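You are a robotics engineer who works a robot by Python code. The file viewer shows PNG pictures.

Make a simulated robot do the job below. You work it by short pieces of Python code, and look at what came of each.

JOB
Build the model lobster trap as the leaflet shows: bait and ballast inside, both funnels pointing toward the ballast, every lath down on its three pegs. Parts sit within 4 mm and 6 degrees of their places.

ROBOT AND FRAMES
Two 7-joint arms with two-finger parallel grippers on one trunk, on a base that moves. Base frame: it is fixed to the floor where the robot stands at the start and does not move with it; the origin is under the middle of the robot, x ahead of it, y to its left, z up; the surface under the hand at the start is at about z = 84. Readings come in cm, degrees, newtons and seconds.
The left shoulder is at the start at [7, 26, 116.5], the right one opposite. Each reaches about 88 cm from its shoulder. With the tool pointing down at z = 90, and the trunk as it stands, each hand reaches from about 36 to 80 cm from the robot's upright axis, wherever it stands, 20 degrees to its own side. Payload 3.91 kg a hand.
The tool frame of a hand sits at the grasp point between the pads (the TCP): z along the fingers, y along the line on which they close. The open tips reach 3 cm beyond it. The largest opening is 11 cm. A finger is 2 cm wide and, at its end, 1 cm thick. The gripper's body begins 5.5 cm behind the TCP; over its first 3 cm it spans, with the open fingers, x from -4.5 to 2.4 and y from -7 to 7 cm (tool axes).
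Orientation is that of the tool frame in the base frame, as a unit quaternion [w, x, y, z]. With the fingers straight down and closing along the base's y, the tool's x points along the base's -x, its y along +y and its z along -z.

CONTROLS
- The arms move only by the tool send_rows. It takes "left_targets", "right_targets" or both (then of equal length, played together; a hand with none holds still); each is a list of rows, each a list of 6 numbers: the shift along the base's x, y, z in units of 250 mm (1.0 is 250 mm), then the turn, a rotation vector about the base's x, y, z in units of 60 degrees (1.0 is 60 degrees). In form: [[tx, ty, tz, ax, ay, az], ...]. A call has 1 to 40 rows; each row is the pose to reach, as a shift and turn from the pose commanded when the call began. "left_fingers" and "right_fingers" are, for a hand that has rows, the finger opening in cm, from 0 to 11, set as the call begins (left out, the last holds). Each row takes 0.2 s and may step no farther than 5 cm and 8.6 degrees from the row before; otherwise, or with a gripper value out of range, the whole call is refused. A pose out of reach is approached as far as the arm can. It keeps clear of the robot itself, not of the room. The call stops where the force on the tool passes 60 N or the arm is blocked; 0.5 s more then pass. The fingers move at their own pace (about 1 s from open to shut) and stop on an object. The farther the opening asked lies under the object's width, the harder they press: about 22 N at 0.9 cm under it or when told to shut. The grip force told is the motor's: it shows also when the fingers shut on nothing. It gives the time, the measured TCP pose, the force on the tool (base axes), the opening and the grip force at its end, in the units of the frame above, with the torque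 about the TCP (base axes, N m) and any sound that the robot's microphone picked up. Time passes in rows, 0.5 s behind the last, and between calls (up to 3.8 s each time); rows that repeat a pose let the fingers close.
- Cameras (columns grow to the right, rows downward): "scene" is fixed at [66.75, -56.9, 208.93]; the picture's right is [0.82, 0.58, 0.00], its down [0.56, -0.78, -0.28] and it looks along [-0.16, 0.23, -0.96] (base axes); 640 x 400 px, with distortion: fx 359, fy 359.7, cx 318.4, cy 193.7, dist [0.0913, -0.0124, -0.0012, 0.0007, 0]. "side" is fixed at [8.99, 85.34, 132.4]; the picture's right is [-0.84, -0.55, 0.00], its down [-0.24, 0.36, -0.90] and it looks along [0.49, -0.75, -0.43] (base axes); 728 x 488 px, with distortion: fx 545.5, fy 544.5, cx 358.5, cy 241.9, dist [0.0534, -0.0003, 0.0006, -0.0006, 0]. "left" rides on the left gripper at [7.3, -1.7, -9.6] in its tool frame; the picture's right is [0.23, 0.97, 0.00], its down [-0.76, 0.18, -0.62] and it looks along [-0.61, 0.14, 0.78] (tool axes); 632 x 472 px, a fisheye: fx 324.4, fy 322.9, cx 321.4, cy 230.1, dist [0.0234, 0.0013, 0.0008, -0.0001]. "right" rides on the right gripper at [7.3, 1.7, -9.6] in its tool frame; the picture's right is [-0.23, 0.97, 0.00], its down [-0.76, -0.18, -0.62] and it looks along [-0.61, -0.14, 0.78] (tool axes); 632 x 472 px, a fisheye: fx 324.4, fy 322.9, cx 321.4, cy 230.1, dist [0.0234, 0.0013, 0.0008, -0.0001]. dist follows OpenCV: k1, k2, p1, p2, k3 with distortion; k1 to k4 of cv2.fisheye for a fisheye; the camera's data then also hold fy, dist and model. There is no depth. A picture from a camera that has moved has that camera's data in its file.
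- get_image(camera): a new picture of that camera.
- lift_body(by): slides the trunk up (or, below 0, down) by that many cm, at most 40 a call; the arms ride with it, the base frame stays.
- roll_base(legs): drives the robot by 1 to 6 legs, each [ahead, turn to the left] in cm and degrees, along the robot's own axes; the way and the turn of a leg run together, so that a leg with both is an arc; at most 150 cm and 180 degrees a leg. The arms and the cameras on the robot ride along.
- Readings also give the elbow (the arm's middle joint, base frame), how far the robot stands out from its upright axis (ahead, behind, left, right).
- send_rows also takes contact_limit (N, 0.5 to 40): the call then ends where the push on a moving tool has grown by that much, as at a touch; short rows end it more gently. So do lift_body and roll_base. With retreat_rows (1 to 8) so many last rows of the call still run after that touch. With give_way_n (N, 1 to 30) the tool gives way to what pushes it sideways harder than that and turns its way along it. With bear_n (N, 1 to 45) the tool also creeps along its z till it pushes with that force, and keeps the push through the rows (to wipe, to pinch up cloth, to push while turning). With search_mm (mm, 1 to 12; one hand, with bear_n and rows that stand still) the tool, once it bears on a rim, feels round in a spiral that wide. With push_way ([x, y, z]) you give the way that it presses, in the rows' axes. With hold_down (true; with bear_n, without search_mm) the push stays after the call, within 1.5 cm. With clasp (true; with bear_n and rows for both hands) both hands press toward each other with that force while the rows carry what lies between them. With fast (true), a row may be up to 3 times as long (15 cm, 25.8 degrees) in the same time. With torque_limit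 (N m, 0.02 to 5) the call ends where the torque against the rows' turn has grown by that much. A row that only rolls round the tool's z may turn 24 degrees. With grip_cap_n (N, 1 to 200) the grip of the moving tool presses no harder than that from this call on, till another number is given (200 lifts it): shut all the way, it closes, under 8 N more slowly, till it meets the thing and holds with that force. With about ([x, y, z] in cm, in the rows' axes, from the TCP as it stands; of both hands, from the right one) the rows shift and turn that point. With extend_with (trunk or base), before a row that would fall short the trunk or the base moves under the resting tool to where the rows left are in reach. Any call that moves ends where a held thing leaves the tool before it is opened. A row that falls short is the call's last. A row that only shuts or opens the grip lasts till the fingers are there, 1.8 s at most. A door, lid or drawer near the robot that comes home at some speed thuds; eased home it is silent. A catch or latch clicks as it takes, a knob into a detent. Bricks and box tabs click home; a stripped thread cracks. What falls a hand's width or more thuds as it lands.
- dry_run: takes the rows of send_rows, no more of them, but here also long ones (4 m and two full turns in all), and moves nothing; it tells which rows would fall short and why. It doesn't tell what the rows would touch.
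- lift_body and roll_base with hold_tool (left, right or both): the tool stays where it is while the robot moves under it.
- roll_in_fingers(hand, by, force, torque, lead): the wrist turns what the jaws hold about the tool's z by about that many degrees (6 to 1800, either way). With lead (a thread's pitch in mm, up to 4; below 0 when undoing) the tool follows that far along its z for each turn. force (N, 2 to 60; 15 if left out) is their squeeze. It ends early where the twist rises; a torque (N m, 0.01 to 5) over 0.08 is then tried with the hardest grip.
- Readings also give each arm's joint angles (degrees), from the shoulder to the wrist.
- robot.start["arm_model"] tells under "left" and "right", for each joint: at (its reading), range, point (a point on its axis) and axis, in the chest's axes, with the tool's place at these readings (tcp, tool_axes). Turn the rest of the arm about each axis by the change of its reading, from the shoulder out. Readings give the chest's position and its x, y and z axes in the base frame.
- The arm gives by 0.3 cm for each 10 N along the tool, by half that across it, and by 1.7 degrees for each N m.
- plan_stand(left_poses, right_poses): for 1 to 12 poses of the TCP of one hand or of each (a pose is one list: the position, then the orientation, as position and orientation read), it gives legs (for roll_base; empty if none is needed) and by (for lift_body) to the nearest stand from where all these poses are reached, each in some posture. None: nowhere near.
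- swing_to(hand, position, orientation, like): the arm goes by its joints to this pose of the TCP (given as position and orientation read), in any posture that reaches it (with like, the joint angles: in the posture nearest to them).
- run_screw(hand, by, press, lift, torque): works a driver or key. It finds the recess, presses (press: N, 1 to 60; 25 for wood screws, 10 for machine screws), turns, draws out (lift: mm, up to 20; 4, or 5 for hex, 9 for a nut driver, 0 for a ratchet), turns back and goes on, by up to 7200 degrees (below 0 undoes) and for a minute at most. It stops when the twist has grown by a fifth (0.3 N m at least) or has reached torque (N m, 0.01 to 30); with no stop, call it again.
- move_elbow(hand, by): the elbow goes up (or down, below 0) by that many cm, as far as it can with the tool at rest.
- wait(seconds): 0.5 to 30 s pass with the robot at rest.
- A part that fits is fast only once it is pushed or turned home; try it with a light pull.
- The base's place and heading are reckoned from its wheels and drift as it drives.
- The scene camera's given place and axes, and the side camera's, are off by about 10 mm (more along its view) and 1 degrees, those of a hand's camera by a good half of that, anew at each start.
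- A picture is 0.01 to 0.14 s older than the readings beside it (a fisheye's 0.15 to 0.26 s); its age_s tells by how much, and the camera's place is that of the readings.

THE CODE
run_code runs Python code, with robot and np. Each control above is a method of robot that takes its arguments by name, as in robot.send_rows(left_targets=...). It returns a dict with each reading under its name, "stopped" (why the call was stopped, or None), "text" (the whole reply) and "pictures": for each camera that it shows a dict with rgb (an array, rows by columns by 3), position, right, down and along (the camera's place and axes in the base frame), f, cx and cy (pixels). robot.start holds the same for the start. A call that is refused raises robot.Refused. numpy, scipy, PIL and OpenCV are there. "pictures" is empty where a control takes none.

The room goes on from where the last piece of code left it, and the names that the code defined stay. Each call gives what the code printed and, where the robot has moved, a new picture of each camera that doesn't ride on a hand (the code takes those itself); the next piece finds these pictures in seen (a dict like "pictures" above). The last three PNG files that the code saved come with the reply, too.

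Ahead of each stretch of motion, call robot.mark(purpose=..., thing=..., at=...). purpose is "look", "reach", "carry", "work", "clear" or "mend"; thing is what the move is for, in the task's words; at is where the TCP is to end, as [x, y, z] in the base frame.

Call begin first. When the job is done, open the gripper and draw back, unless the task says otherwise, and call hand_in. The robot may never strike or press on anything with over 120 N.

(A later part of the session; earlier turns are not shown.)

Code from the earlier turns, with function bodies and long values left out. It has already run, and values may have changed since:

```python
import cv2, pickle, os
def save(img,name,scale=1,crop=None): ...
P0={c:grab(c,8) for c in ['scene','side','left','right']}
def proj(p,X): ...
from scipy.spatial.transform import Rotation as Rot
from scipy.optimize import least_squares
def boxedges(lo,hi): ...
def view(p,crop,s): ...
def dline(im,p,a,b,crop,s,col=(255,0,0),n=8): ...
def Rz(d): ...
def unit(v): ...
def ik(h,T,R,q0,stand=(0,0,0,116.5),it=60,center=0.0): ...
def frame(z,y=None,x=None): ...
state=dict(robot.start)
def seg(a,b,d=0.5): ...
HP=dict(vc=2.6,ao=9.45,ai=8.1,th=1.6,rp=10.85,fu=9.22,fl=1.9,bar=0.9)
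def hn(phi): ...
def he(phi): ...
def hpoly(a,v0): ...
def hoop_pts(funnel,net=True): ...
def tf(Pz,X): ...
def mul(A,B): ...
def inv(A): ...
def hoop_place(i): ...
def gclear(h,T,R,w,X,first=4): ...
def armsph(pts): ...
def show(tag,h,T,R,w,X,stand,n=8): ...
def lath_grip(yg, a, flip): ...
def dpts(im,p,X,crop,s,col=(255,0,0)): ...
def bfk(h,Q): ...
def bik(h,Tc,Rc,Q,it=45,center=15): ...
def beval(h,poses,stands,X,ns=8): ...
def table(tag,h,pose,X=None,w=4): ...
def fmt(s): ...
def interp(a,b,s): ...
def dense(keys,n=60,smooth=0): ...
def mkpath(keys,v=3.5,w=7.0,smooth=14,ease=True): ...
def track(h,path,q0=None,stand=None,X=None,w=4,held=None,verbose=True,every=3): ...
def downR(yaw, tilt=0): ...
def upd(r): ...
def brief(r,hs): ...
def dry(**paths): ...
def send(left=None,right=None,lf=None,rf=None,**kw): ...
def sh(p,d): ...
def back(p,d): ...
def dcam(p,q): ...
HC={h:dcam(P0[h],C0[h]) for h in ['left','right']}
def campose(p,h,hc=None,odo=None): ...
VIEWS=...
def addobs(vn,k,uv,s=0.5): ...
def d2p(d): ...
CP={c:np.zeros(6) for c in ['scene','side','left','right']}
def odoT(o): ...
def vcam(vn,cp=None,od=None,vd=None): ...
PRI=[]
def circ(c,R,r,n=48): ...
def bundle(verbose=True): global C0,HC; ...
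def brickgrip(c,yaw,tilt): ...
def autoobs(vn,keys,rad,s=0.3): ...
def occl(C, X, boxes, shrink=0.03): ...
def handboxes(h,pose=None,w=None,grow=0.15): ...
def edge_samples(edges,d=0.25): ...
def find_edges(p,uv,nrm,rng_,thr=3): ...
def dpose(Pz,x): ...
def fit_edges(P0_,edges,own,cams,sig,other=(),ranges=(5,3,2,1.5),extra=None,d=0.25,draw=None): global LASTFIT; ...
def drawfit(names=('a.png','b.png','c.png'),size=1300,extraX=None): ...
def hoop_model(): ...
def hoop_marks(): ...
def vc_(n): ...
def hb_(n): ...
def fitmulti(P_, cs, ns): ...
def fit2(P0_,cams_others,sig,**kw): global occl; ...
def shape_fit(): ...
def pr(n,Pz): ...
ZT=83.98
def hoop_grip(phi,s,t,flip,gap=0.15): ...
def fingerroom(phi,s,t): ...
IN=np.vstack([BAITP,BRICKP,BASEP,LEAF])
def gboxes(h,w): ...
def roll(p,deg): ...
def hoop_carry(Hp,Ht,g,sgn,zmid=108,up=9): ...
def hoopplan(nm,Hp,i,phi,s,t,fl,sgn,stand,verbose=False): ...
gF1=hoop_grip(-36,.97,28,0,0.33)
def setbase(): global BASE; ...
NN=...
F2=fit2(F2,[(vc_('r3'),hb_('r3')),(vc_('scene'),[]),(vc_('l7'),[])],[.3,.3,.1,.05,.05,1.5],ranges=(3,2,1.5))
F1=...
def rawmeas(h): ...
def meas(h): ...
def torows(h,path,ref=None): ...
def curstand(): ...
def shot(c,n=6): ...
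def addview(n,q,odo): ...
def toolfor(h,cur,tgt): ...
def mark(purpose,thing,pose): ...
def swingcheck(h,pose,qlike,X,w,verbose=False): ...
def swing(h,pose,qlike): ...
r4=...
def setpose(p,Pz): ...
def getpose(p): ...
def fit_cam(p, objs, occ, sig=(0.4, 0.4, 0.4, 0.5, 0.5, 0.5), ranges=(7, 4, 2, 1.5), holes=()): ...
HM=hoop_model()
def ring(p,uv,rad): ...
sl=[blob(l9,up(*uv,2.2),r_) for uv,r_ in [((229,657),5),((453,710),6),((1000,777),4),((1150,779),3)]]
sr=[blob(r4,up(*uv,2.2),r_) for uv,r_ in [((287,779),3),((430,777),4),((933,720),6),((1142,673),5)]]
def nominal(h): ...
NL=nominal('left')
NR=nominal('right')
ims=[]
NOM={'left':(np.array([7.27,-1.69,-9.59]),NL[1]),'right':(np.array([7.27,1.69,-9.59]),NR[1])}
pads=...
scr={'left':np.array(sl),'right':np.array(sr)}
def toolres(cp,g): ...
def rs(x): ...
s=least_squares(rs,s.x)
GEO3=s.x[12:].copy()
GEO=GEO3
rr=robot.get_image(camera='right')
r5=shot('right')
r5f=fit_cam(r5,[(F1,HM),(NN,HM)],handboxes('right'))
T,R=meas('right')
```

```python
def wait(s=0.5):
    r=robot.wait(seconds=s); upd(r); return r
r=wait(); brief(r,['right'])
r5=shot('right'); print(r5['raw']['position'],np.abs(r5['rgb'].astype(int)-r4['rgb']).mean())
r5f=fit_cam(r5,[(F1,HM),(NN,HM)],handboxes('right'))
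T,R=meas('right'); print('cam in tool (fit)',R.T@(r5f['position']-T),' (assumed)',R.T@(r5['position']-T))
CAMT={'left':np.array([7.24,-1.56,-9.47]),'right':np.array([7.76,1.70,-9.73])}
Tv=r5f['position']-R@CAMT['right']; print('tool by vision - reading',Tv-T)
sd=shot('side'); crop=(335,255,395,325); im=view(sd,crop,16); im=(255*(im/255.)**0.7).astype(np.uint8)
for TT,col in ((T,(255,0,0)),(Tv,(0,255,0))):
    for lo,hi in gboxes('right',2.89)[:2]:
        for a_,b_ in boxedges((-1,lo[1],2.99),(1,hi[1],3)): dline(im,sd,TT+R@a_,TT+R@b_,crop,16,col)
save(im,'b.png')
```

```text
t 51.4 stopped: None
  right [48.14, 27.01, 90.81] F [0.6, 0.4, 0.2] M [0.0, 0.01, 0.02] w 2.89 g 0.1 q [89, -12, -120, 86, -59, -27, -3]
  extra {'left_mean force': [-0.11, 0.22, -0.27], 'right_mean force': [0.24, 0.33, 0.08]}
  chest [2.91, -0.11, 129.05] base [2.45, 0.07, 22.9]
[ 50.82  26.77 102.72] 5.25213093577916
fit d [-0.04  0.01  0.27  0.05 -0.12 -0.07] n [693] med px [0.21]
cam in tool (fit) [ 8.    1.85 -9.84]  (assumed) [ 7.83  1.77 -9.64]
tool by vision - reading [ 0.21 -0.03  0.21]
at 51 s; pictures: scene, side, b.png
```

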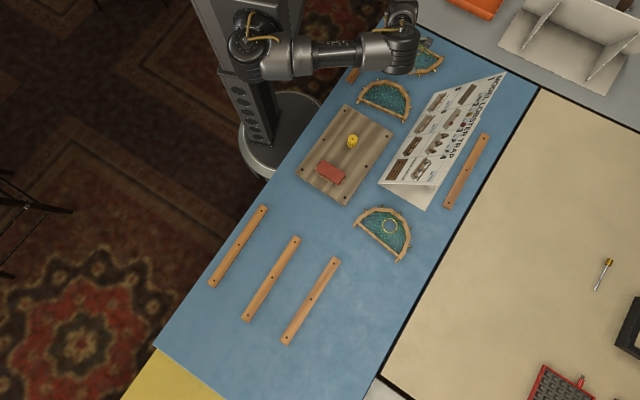

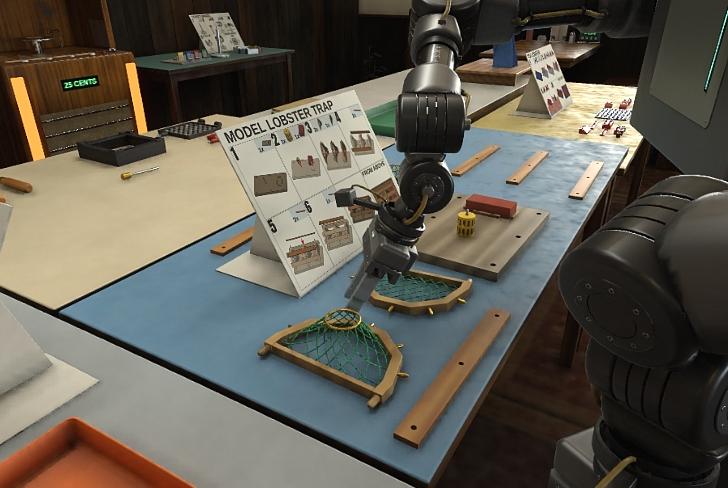

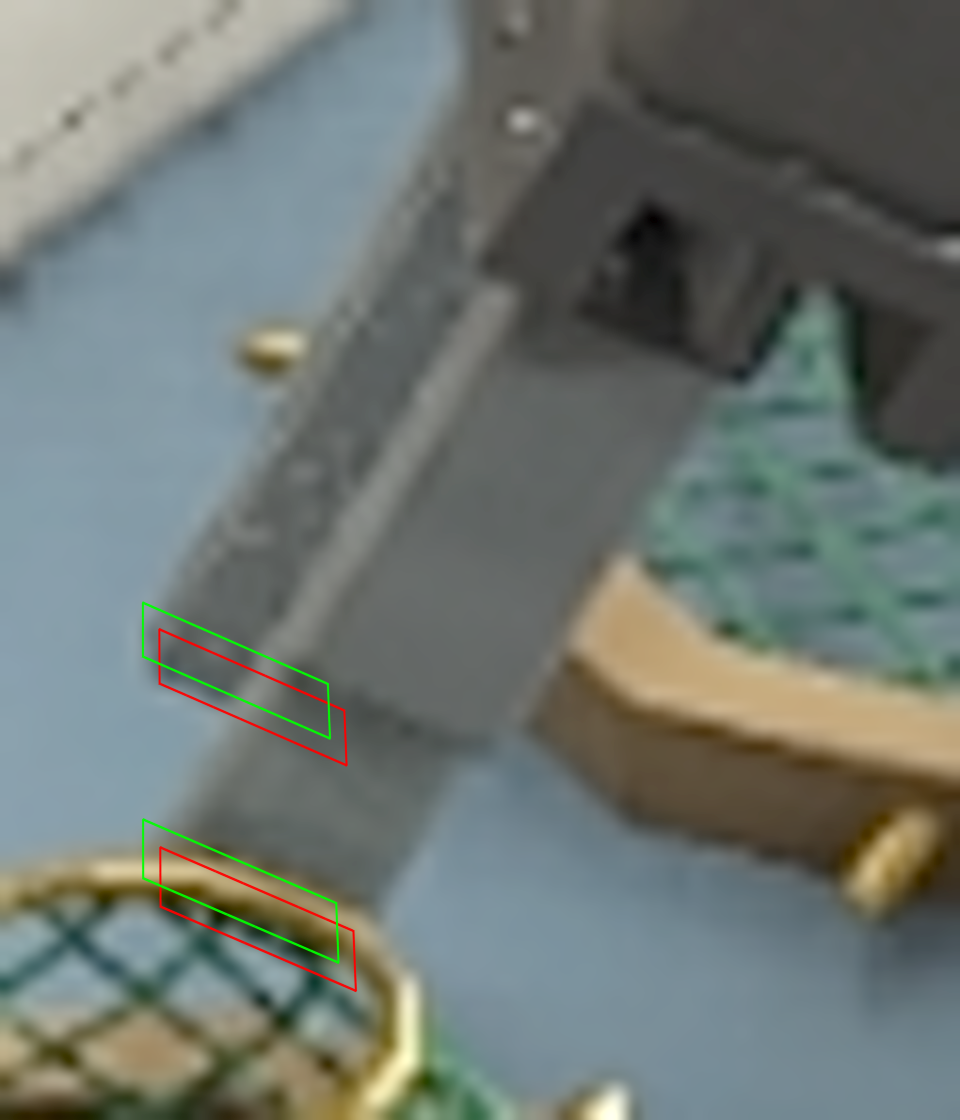

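```python
VIEWS.pop('r4')
corr=(Tv-T)*0.65
F1f=(np.r_[F1[0][:2],ZT+0.75],Rz(179.35)); A1=mul(F1f,gF1); A1c=sh(A1,-corr)
p=[back(A1c,d) for d in (3.4,2.9,2.4,1.9,1.4,1.0,0.6,0.3,0.1,0)]
mark('reach','first funnel hoop',A1)
r=send(right=p,contact_limit=4); print(meas('right')[0]-A1c[0])
r6=shot('right'); save(r6['rgb'],'a.png',2.2); sd=shot('side'); save(sd['rgb'],'b.png',7,(260,250,430,410))
```

```text
t 52.8 stopped: stopped in row 4 (right hand): the force on the tool changed by as much as was asked; the commanded pose now lies on the row's line, as far along as the tool got
  right [48.58, 27.53, 90.09] F [-0.6, -1.1, 0.8] M [0.02, -0.02, 0.0] w 2.88 g 0.1 q [88, -13, -120, 83, -58, -27, -5]
  extra {"right joints allow a turn about the tool's z of": [200.0, -180.0], 'stopped in row 4 (right hand)': "the force on the tool changed by as much as was asked; the commanded pose now lies on the row's line, as far along as the tool got"}
  chest [2.86, -0.08, 129.07] base [2.45, 0.08, 22.9]
[-1.06 -0.66  2.8 ]
at 53 s; pictures: scene, side, a.png, b.png
```

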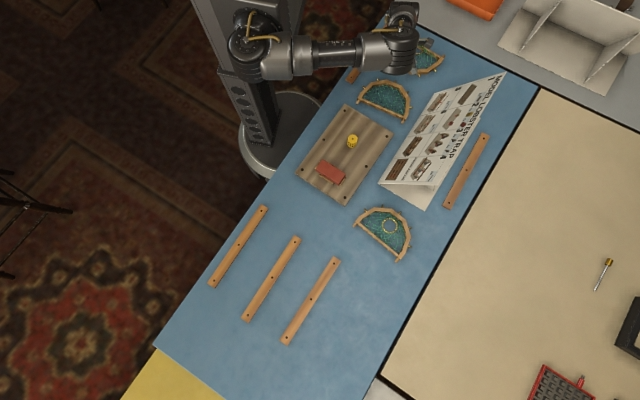

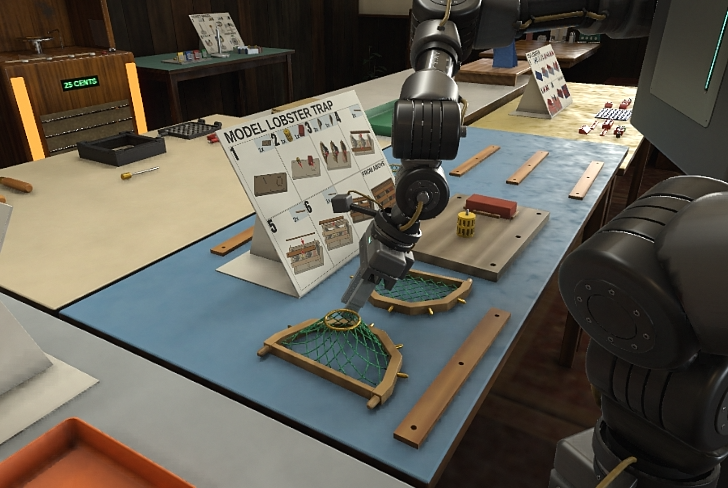

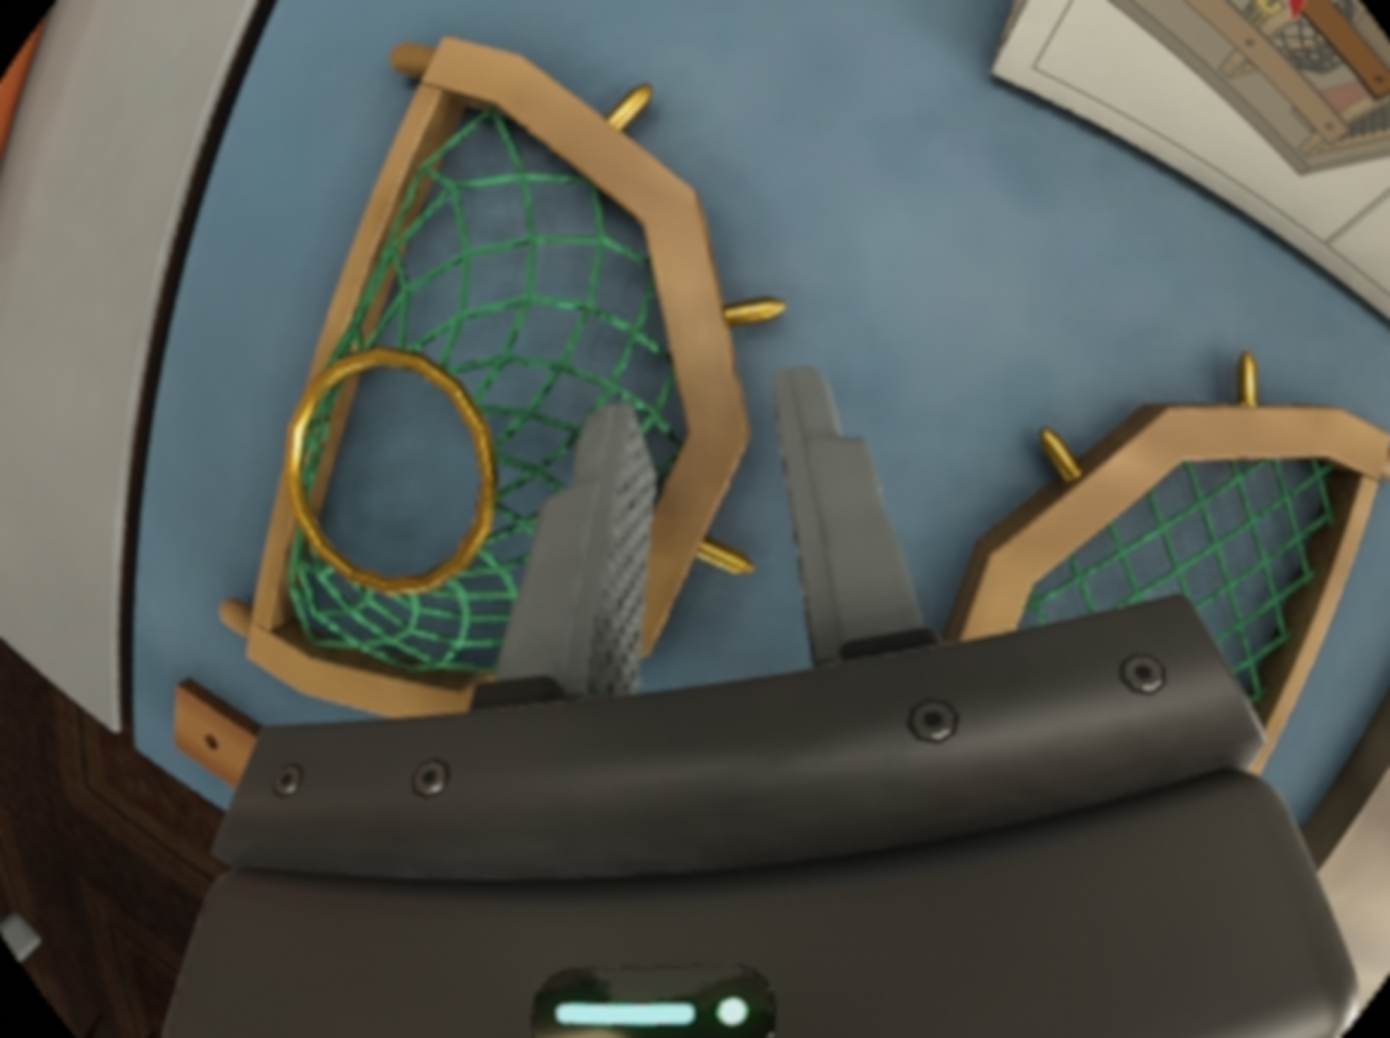

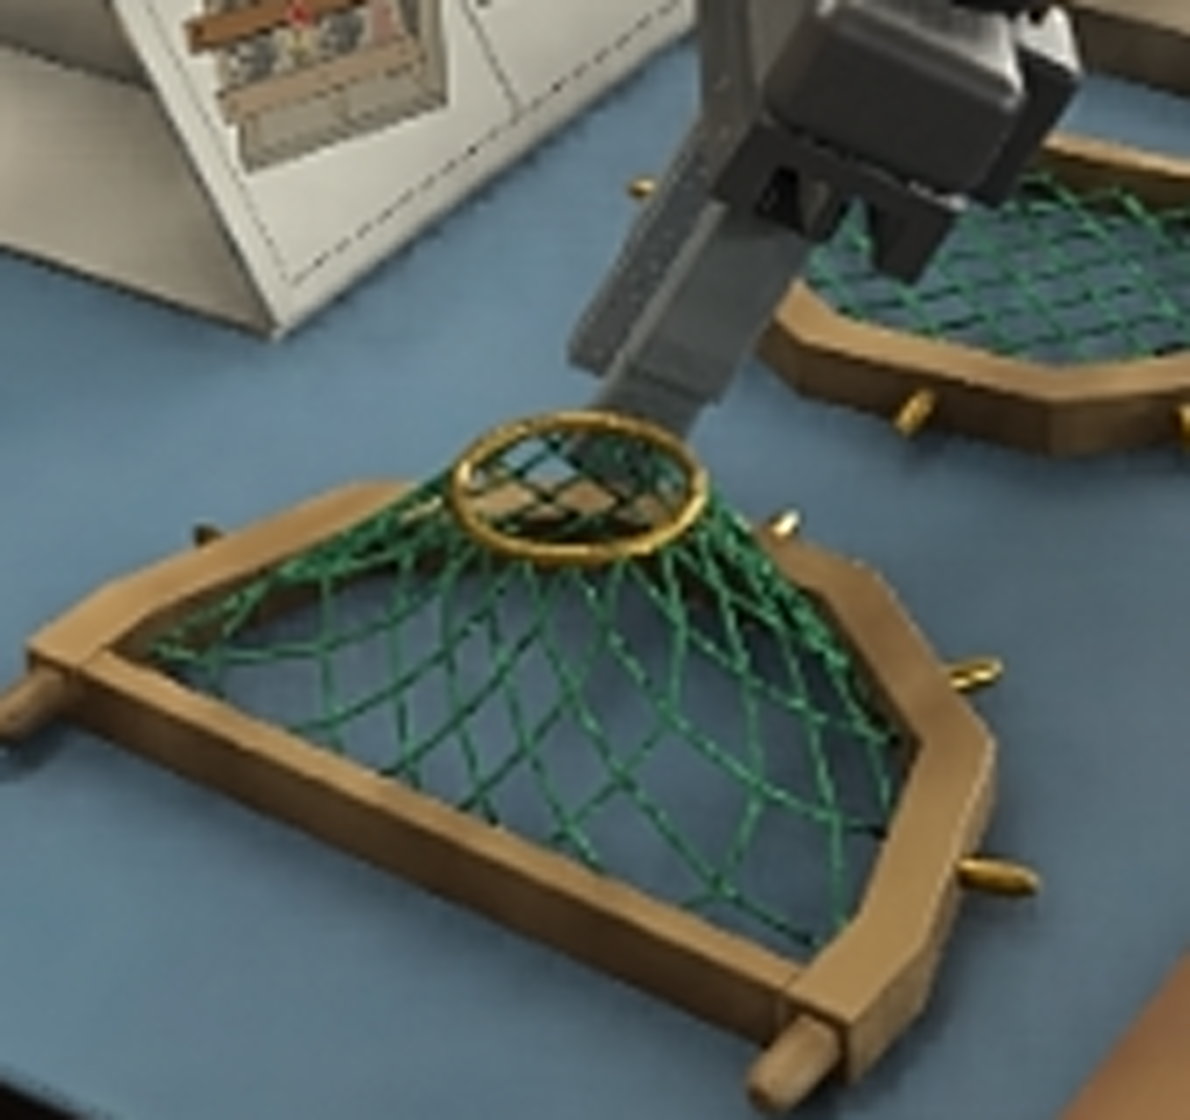

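```python
r=wait(); r6=shot('right'); sd=shot('side'); sc=shot('scene')
r6f=fit_cam(r6,[(NN,HM)],handboxes('right'),sig=(.2,.2,.2,.15,.15,.15))
T,R=meas('right'); Tv=r6f['position']-R@CAMT['right']; print('vision-reading',Tv-T)
F1n=fit2(F1,[(r6f,handboxes('right')),(sd,handboxes('right'))],[.3,.3,.03,.05,.05,1.5],ranges=(5,3,2,1.5)); pr('F1',F1); pr('F1n',F1n)
print(state['right_wrist_force'])
for y in (-1.44,-2.44):
    for x in (-1,1): 
        P_=tf(inv(F1n),T+R@[x,y,3]); print(x,y,P_,'along n36 %.2f e %.2f n0 %.2f'%((P_-[0,2.5,0])@hn(-36),(P_-[0,2.5,0])@he(-36),P_[1]-2.5))
save(vc_('l9')['rgb'],'a.png',5,(100,0,340,200))
save(sd['rgb'],'b.png',9,(255,295,415,415))
```

```text
fit d [-0.02  0.04  0.42 -0.14  0.08  0.09] n [211] med px [0.14]
vision-reading [ 0.04 -0.24  0.18]
fit d [ 0.03 -0.15  0.05 -0.02 -0.01  0.27] n [438, 556] med px [0.37, 0.21]
F1 [46.22 39.77 84.71] [ -0.14   0.01 179.35]
F1n [46.19 39.92 84.76] [ -0.16  -0.   179.62]
[0.8, 0.0, -0.3]
-1 -1.44 [-1.59 10.3   2.24] along n36 7.25 e 3.30 n0 7.80
1 -1.44 [-3.03  9.27  3.18] along n36 7.26 e 1.53 n0 6.77
-1 -2.44 [-1.01  9.49  2.24] along n36 6.25 e 3.29 n0 6.99
1 -2.44 [-2.44  8.46  3.17] along n36 6.26 e 1.52 n0 5.96
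at 53 s; pictures: scene, side, a.png, b.png
```

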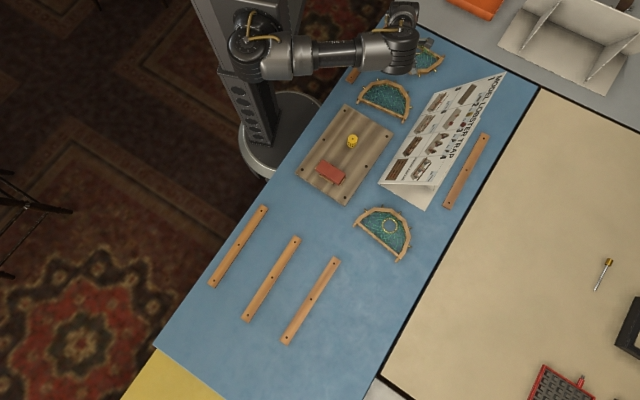

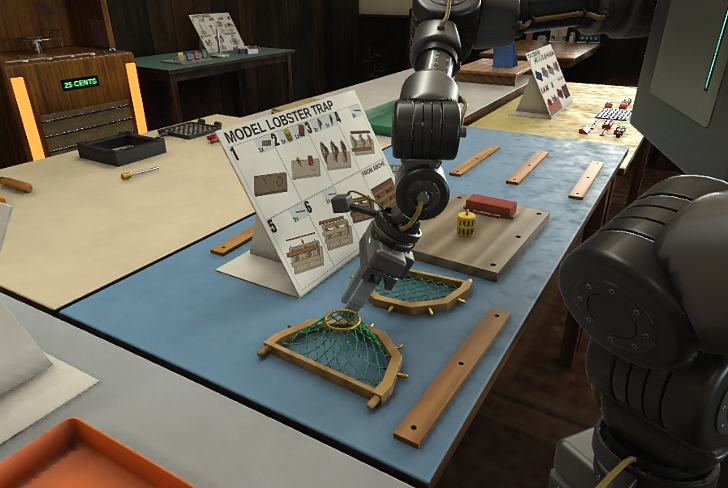

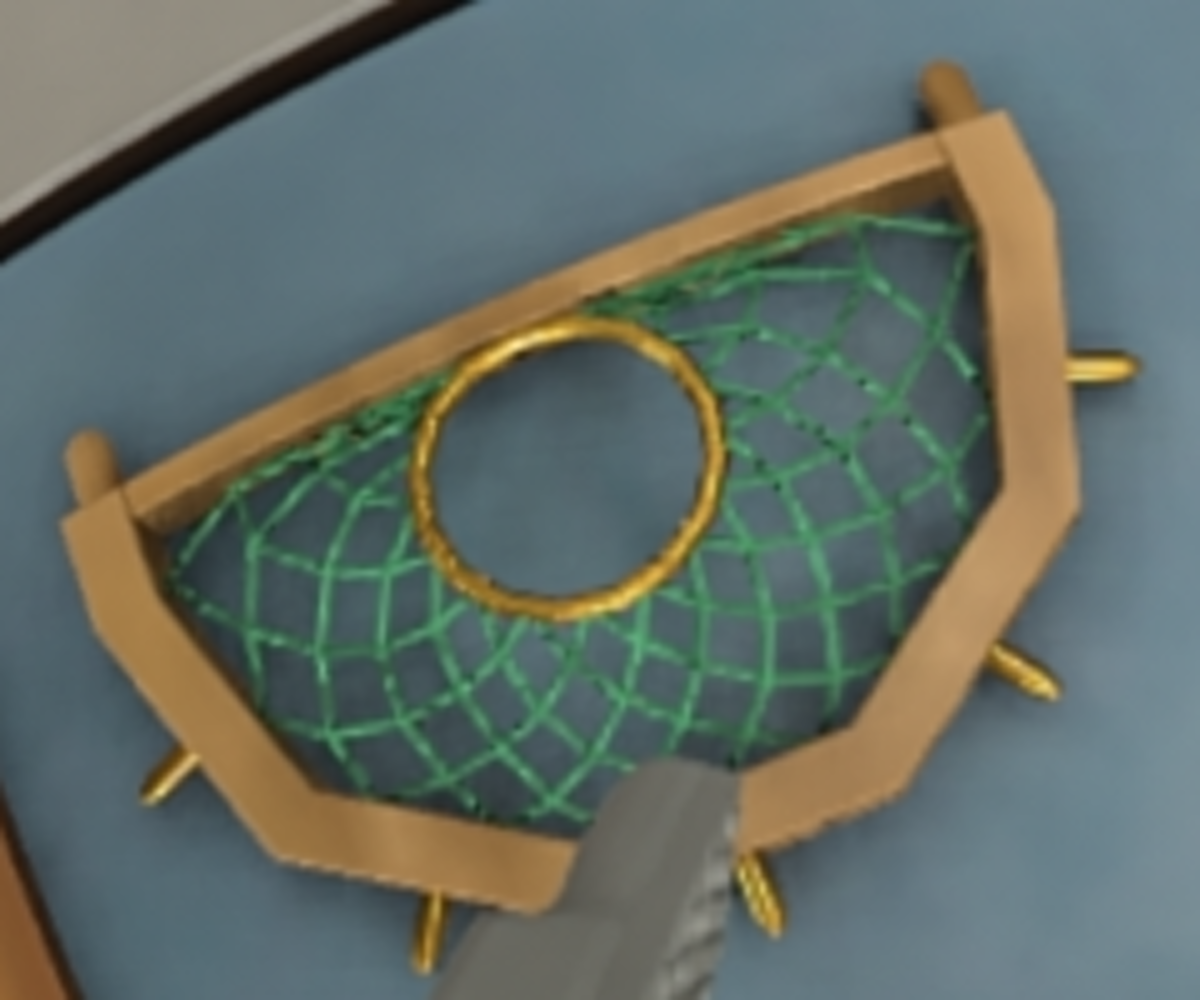

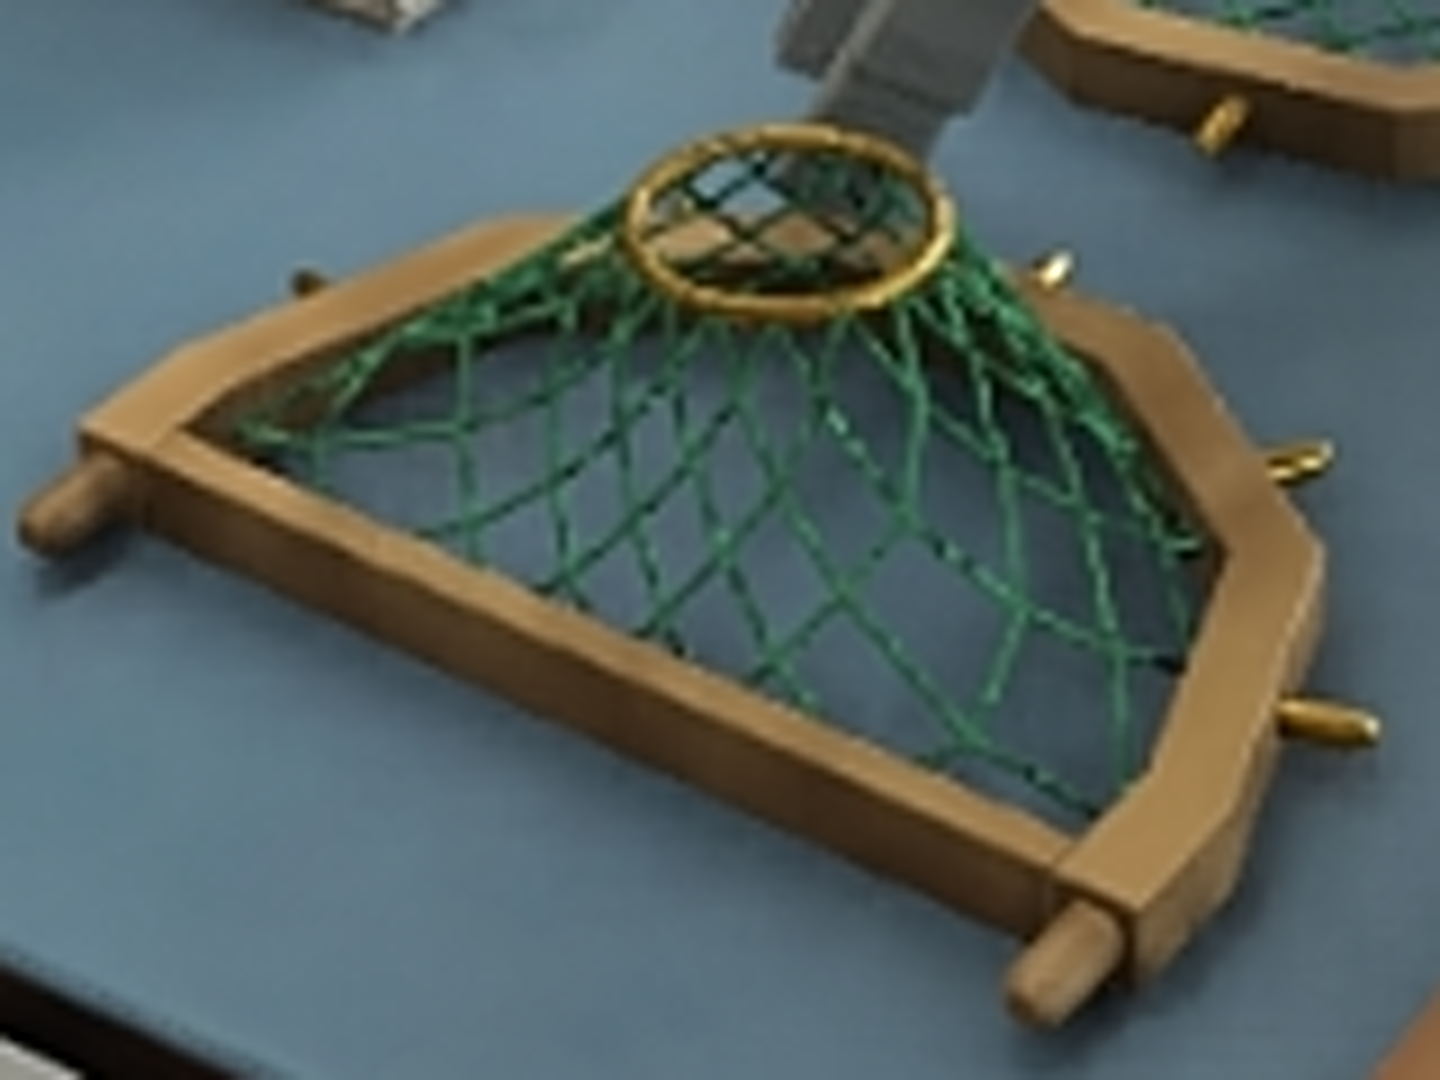

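```python
F1=(np.array([46.2,39.9,ZT+.75]),Rz(179.6))
def peg_grip(phi,t,flip=0,gap=0.15,side=0.06):
    n=hn(phi); w=np.array([0,0,1.]); ct,st=np.cos(np.radians(t)),np.sin(np.radians(t))
    z=-w*ct-n*st; x=n*ct-w*st; R=frame(z,x=x*(-1 if flip else 1))
    wt=-0.75+gap+abs(st)     # height of the tip's middle
    if t>=0: r=HP['ao']+side+ct
    else: r=HP['ao']+side+ct+(0.75-(-0.75+gap))*np.tan(np.radians(-t))
    tip=np.array([0,HP['vc'],0])+n*r+w*wt
    return tip-3*z,R
ST=curstand()
def pegplan(nm,Hp,i,phi,t,fl,sgn,stand,verbose=False):
    Xp=np.vstack([IN]+[tf(hoop_place(j),hoop_pts(j>=0)) for j in (1,0,-1) if j>i])
    g=peg_grip(phi,t,fl)
    keys,b,ro=hoop_carry(Hp,hoop_place(i),g,sgn,108 if nm=='F1' else 102); p=mkpath(keys,v=4,w=8,smooth=8)
    for j7 in (0,-120,120):
        q0,e,pts,_=ik('right',*mul(Hp,g),[78,10,-110,70,-62,0,j7],stand,80,8)
        if e<0.1: break
    q,wv=track('right',[keys[0]]+p+[b],q0,stand,Xp,1,None,verbose)
    print(nm,phi,t,fl,'roll %.0f e%.1f'%(ro,e),np.round(q0).astype(int),'->',np.round(q).astype(int),wv)
for t in (0,8,15):
    for sgn in (1,-1): pegplan('F1',F1,1,0,t,0,sgn,ST)
for phi,t in [(0,-15),(0,-8),(-36,0),(-36,8),(36,0),(-72,0)]: pegplan('F2',F2,0,phi,t,0,0,ST)
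for phi,t in [(0,0),(0,8),(0,-8),(-36,0),(36,0)]: pegplan('N',NN,-1,phi,t,0,0,ST)
```

```text
F1 0 0 0 roll 178 e0.0 [  77  -15 -105   56  -74   -4   96] -> [ 22 -21 124  95 -82 -41 170] [49.9  2.  -6.9  3.1 13.2 99. ]
F1 0 0 0 roll -182 e0.0 [  77  -15 -105   56  -74   -4   96] -> [  26   65  -76  119   12   23 -135] [ 0.   6.5  5.4  3.1 18.4 99. ]
F1 0 8 0 roll 179 e0.0 [  75   -7 -100   69  -69  -12   98] -> [ -5  14  19  99 -82  21 170] [34.6  2.  -2.3  4.4 11.8 99. ]
F1 0 8 0 roll -181 e0.0 [  75   -7 -100   69  -69  -12   98] -> [  30   68  -75  123    5   14 -134] [ 0.   5.7  8.4  4.4 18.3 99. ]
F1 0 15 0 roll 179 e0.0 [ 72  -1 -95  77 -66 -19  96] -> [ 168  126  145  129  -39    4 -131] [57.9  2.   0.1  5.5  6.7 99. ]
F1 0 15 0 roll -181 e0.0 [ 72  -1 -95  77 -66 -19  96] -> [  34   70  -75  127   -2    7 -131] [ 0.   4.8 11.   5.5 18.2 99. ]
F2 0 -15 0 roll -5 e0.0 [  81   50 -113   63  -50   18 -132] -> [  19   72  -87  103   49   56 -119] [ 0.  23.1  3.7 -0.5 23.2 99. ]
F2 0 -8 0 roll -5 e0.0 [  83   46 -114   62  -55   14 -131] -> [  25   77  -92  108   40   51 -125] [ 0.  18.6  2.5 -1.3 23.  99. ]
F2 -36 0 0 roll -6 e0.0 [  87   50 -120   81  -58    3 -155] -> [  60   75 -145  115   50   42 -170] [ 1.1  2.   3.4  0.5 18.  99. ]
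F2 -36 8 0 roll 2 e0.0 [  87   48 -119   85  -62   -6 -149] -> [  63   79 -145  120   43   35 -170] [ 2.2  2.   2.9 -0.2 16.5 99. ]
F2 36 0 0 roll -6 e0.0 [  80   27 -134   24  -55   38 -102] -> [ 30  76 -86 100  27  49 -87] [ 0.  12.4 -1.4  1.9 28.4 99. ]
F2 -72 0 0 roll -6 e0.0 [ 69  62 -91  90 -71  -9 163] -> [ 13  74 -95 112  33  44 142] [ 0.   2.   2.4 -0.3 17.1 99. ]
N 0 0 0 roll 8 e0.0 [  83   -8 -113   76  -67   -2  -81] -> [  25   86 -102   94   61   64 -108] [ 0.   5.3  9.7  3.5 18.2 99. ]
N 0 8 0 roll 9 e0.0 [  84  -15 -118   66  -72    6  -83] -> [  37   93 -106  102   36   61 -123] [ 0.   3.1 12.8  4.6 18.  99. ]
N 0 -8 0 roll 7 e0.0 [  81   -1 -110   83  -62   -8  -82] -> [  4  78 -79  85  79  68 -90] [ 0.   5.1  6.1  2.5 18.6 99. ]
N -36 0 0 roll 8 e0.0 [  84   -7 -115   91  -66   -7 -104] -> [ -15   86  -69  100   55   64 -158] [ 2.7  2.   7.7  5.2 11.1 99. ]
N 36 0 0 roll 8 e0.0 [  82   -5 -112   66  -67    2  -58] -> [ 19  78 -86  79  65  68 -57] [ 0.  13.1  7.7  5.2 24.5 99. ]
at 53 s; pictures: none, as the robot has not moved
```

```python
gF1=peg_grip(0,5,0,gap=0.12,side=0.0); A1=mul(F1,gF1); G=meas('right')
nF=F1[1]@hn(0)
pre=sh(A1,0.45*nF+[0,0,2.4])
p=mkpath([G,sh(back(G,2),[0,-1,1.5]),sh(A1,2*nF+[0,0,7.5]),sh(A1,0.5*nF+[0,0,4]),pre],v=3,w=8,smooth=8)
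# funnel surface for clearance
def cone_pts():
    pl=hpoly(HP['ai'],HP['bar']); o=[]
    for i in range(len(pl)):
        for b in seg(pl[i],pl[(i+1)%len(pl)],0.8):
            d=unit(b-[0,5.5,0]); o.append(seg(b,np.array([0,5.5,5.2])+2.65*d,0.5))
    return np.vstack(o)
CONE=cone_pts()
XT=np.vstack([IN,tf(F1,hoop_pts(1)),tf(F1,CONE),tf(NN,hoop_pts(0))])
print([round(min(gclear('right',T,R,2.9,XT,0)),1) for T,R in p])
q,wv=track('right',p+[A1],X=XT,w=2,verbose=False); print(q,wv)
keys,b,ro=hoop_carry(F1,hoop_place(1),gF1,-1,108); pc=mkpath(keys,v=8,w=16,smooth=8,ease=False)
if dry(right=p+[A1]+pc+[b]):
    mark('mend','first funnel hoop',A1)
    r=send(right=p,rf=2.0); wait()
    r7=shot('right'); r7f=fit_cam(r7,[(F1,HM),(NN,HM)],handboxes('right')); drawfit(names=('a.png',))
    T,R=meas('right'); Tv=r7f['position']-R@CAMT['right']; print('vision-reading',Tv-T, 'to go',pre[0]-T)
```

```text
[0.9, 2.6, 2.8, 2.8, 2.9, 3.1, 3.2, 3.4, 3.7, 3.9, 4.2, 4.5, 4.8, 5.1, 5.5, 5.8, 6.0, 4.2, 2.1, 1.2]
[  79.54  -10.8  -108.18   66.18  -66.22   -4.01  101.76] [ 0.   9.9 12.3  3.6 24.2 99. ]
DRY every row is in reach
t 57.7 stopped: None
  right [46.39, 25.59, 89.59] F [0.1, 1.1, -0.2] M [0.02, 0.02, 0.02] w 1.96 g 0.1 q [82, -9, -107, 71, -68, -4, 105]
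  extra {"right joints allow a turn about the tool's z of": [70.0, -300.0]}
  chest [2.9, -0.09, 129.08] base [2.45, 0.07, 22.9]
fit d [-0.06 -0.16  0.43 -1.08  0.71 -0.23] n [288] med px [0.28]
vision-reading [0.02 0.04 0.29] to go [ 0.17  0.07 -0.04]
at 58 s; pictures: scene, side, a.png
```

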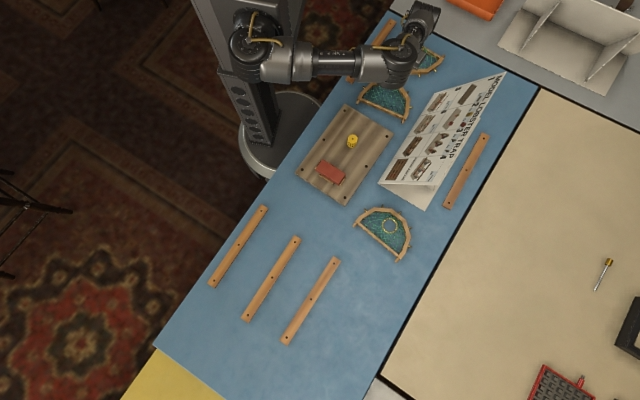

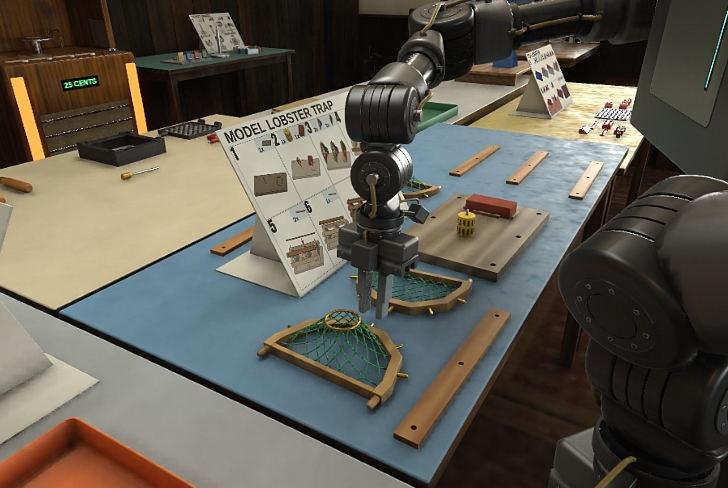

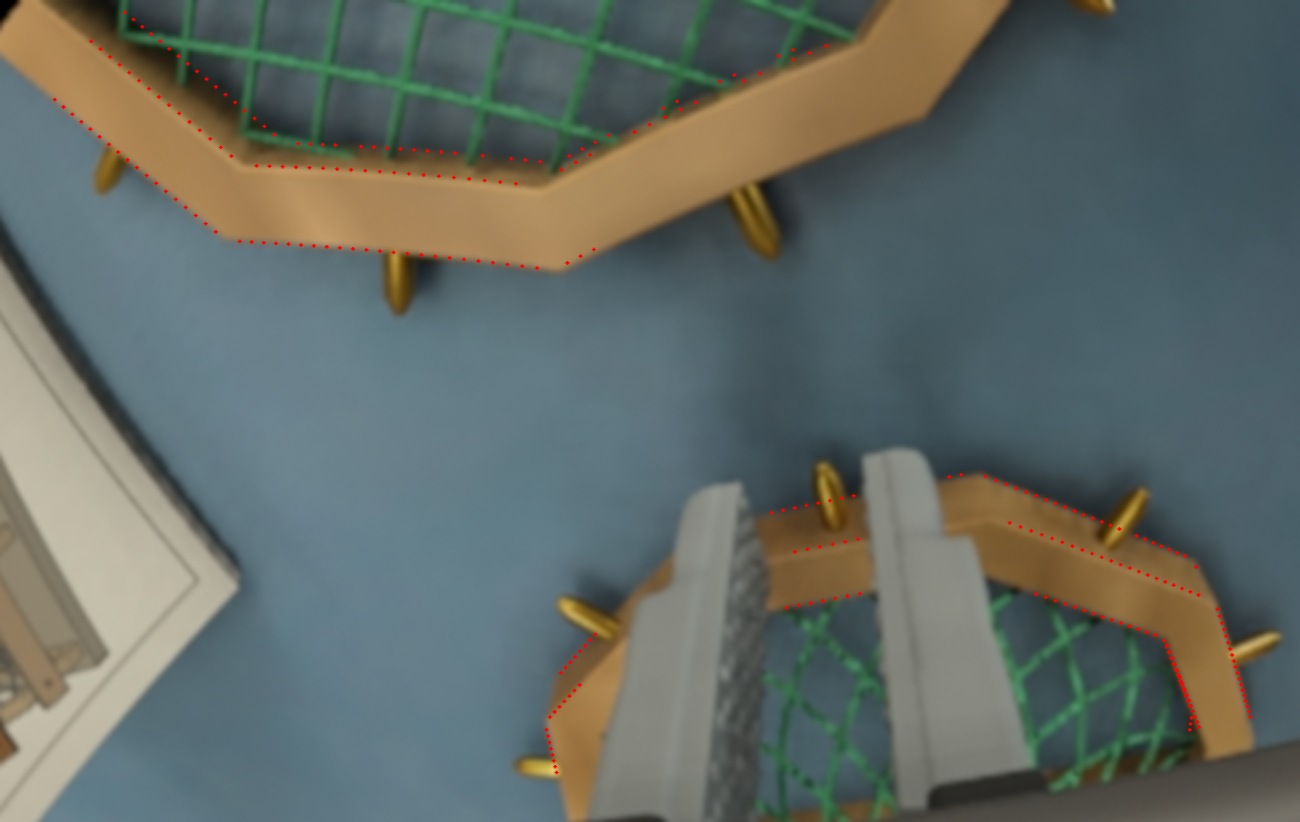

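```python
def toolcam(h,q,tool=None):
    # the hand camera placed on a given tool pose, with the calibrated mount
    T,R=tool or meas(h); return setpose(q,(T+R@CAMT[h],R@NOM[h][1]@Rot.from_rotvec(np.radians(CROT[h])).as_matrix()))
CROT={'left':np.array([0.21,0.18,-0.47]),'right':np.array([-0.04,0.28,0.03])}
c7=toolcam('right',r7)
F1v=fit_edges(sh(F1,[0,0,-0.2]),*HM,[c7],[.4,.4,.3,.15,.15,.7],handboxes('right'),ranges=(6,4,2,1.5)); pr('F1v',F1v); pr('F1',F1)
drawfit(names=('a.png',),extraX=tf(F1v,hoop_marks()[:5]))
NNv=fit_edges(sh(NN,[0,0,-0.2]),*HM,[c7],[.4,.4,.3,.15,.15,.7],handboxes('right'),ranges=(6,4,2,1.5)); pr('Nv',NNv); pr('N',NN)
print('crown',tf(F1v,[0,11.97,0]),tf(F1,[0,11.97,0]))
```

```text
fit d [ 0.28 -0.23  0.21 -0.46  0.12 -0.11] n [157] med px [0.21]
F1v [45.92 40.13 84.74] [ -0.46   0.12 179.49]
F1 [46.2  39.9  84.73] [  0.    0.  179.6]
fit d [-0.14  0.37 -0.21 -0.1  -1.75 -0.34] n [162] med px [0.15]
Nv [47.88  9.2  84.32] [-0.28 -1.72  8.91]
N [48.07  8.86 84.73] [-0.19  0.04  9.25]
crown [45.81 28.16 84.64] [46.12 27.93 84.73]
at 58 s; pictures: a.png
```

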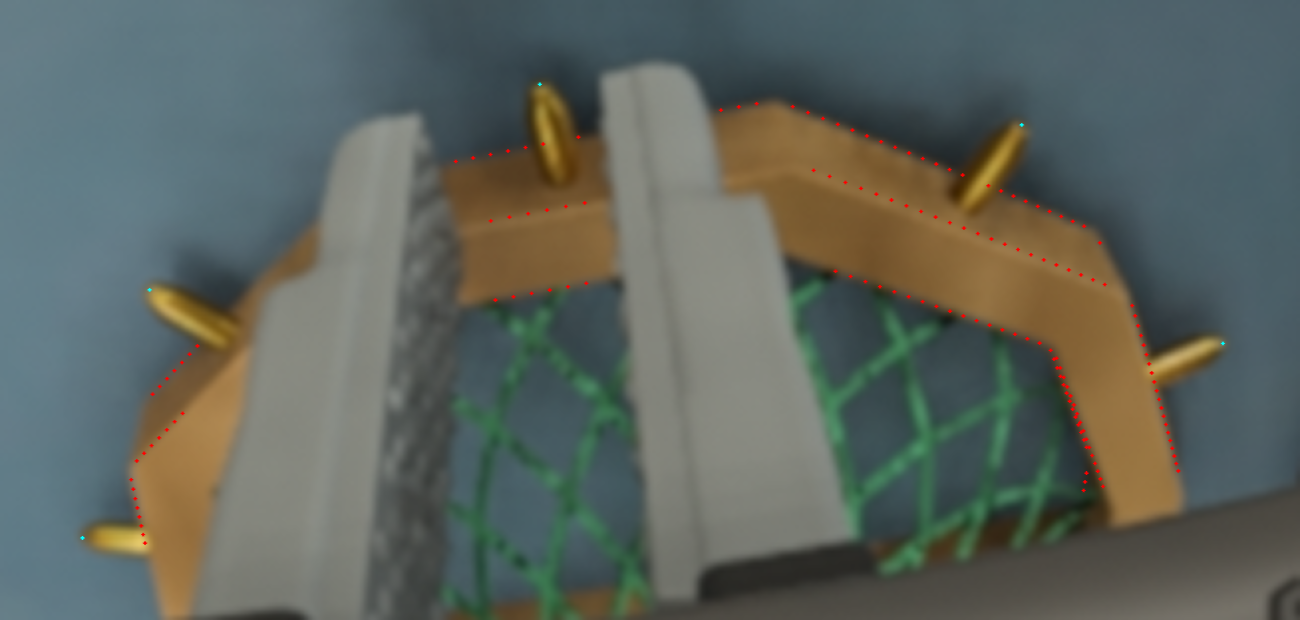

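```python
def fit_edges(P0_,edges,own,cams,sig,other=(),ranges=(5,3,2,1.5),extra=None,d=0.25,draw=None,quiet=False):
    X,Dr=edge_samples(edges,d); x=np.zeros(6); sig=np.array(sig,float)
    for rg in ranges:
        Pz=dpose(P0_,x); data=[]
        for p in cams:
            Xw=tf(Pz,X); vis=~occl(p['position'],Xw,[(mul(Pz,b[0]),b[1],b[2]) for b in own]+list(other))
            uv=proj(p,Xw); t=proj(p,tf(Pz,X+0.05*Dr))-uv; tl=np.linalg.norm(t,axis=1); t/=tl[:,None]+1e-9; n=np.c_[-t[:,1],t[:,0]]
            H,Wd=p['rgb'].shape[:2]; vis&=(uv[:,0]>4)&(uv[:,1]>4)&(uv[:,0]<Wd-5)&(uv[:,1]<H-5)
            if p['model']=='fisheye': vis&=np.hypot(uv[:,0]-p['cx'],uv[:,1]-p['cy'])<345
            else: vis&=(Xw-p['position'])@p['along']>0
            if not vis.any(): continue
            off,ok=find_edges(p,uv[vis],n[vis],rg if p['model']=='fisheye' else min(rg,2))
            wgt=np.minimum(1,np.sqrt(tl[vis][ok]/0.05*d/3))*0.6
            data.append((p,X[vis][ok],(uv[vis]+n[vis]*off[:,None])[ok],n[vis][ok],wgt))
        sc_=max(0.5,rg/4)
        def rs(x):
            Pz=dpose(P0_,x); r=[]
            for p,Xo,u,n,w in data:
                if not len(u): continue
                e=((proj(p,tf(Pz,Xo))-u)*n).sum(1)/sc_; r.append(np.sign(e)*np.sqrt(np.log1p(e*e))*w)
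            r.append(x/sig)
            if extra: r.append(extra(Pz))
            return np.concatenate(r)
        s=least_squares(rs,x); x=s.x
    Pz=dpose(P0_,x)
    if not quiet: print('fit d',x,'n',[len(a[1]) for a in data],'med px',[round(float(np.median(np.abs(((proj(p,tf(Pz,Xo))-u)*n).sum(1)))),2) for p,Xo,u,n,w in data if len(u)])
    global LASTFIT; LASTFIT=(Pz,data)
    return Pz
F1t=(np.array([45.81,28.16,84.58])-Rz(179.5)@[0,11.97,0],Rz(179.5))
A1=mul(F1t,peg_grip(0,5,0,gap=0.13,side=-0.03)); nF=F1t[1]@hn(0)
p=[sh(A1,a*nF+[0,0,z]) for a,z in [(0.45,2.0),(0.4,1.5),(0.4,1.05),(0.4,0.6),(0.38,0.25),(0.3,0.03),(0.15,0),(0,0)]]
mark('reach','first funnel hoop',A1)
r=send(right=p,contact_limit=5); print(meas('right')[0]-A1[0])
if r['stopped'] is None:
    r=send(right=[meas('right')],rf=0)
r8=shot('right'); save(r8['rgb'],'a.png',4,(140,100,520,330)); sd=shot('side'); save(sd['rgb'],'b.png',7,(260,250,430,410))
```

```text
t 60.7 stopped: stopped in row 8 (right hand): the force on the tool changed by as much as was asked; the commanded pose now lies on the row's line, as far along as the tool got
  right [46.28, 26.26, 87.03] F [-0.4, 0.1, -0.5] M [-0.03, -0.02, -0.02] w 1.95 g 0.1 q [80, -11, -108, 65, -66, -3, 102]
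  extra {"right joints allow a turn about the tool's z of": [80.0, -300.0], 'stopped in row 8 (right hand)': "the force on the tool changed by as much as was asked; the commanded pose now lies on the row's line, as far along as the tool got"}
  chest [2.88, -0.07, 129.08] base [2.45, 0.07, 22.9]
[ 0.04 -0.12 -0.01]
at 61 s; pictures: scene, side, a.png, b.png
```

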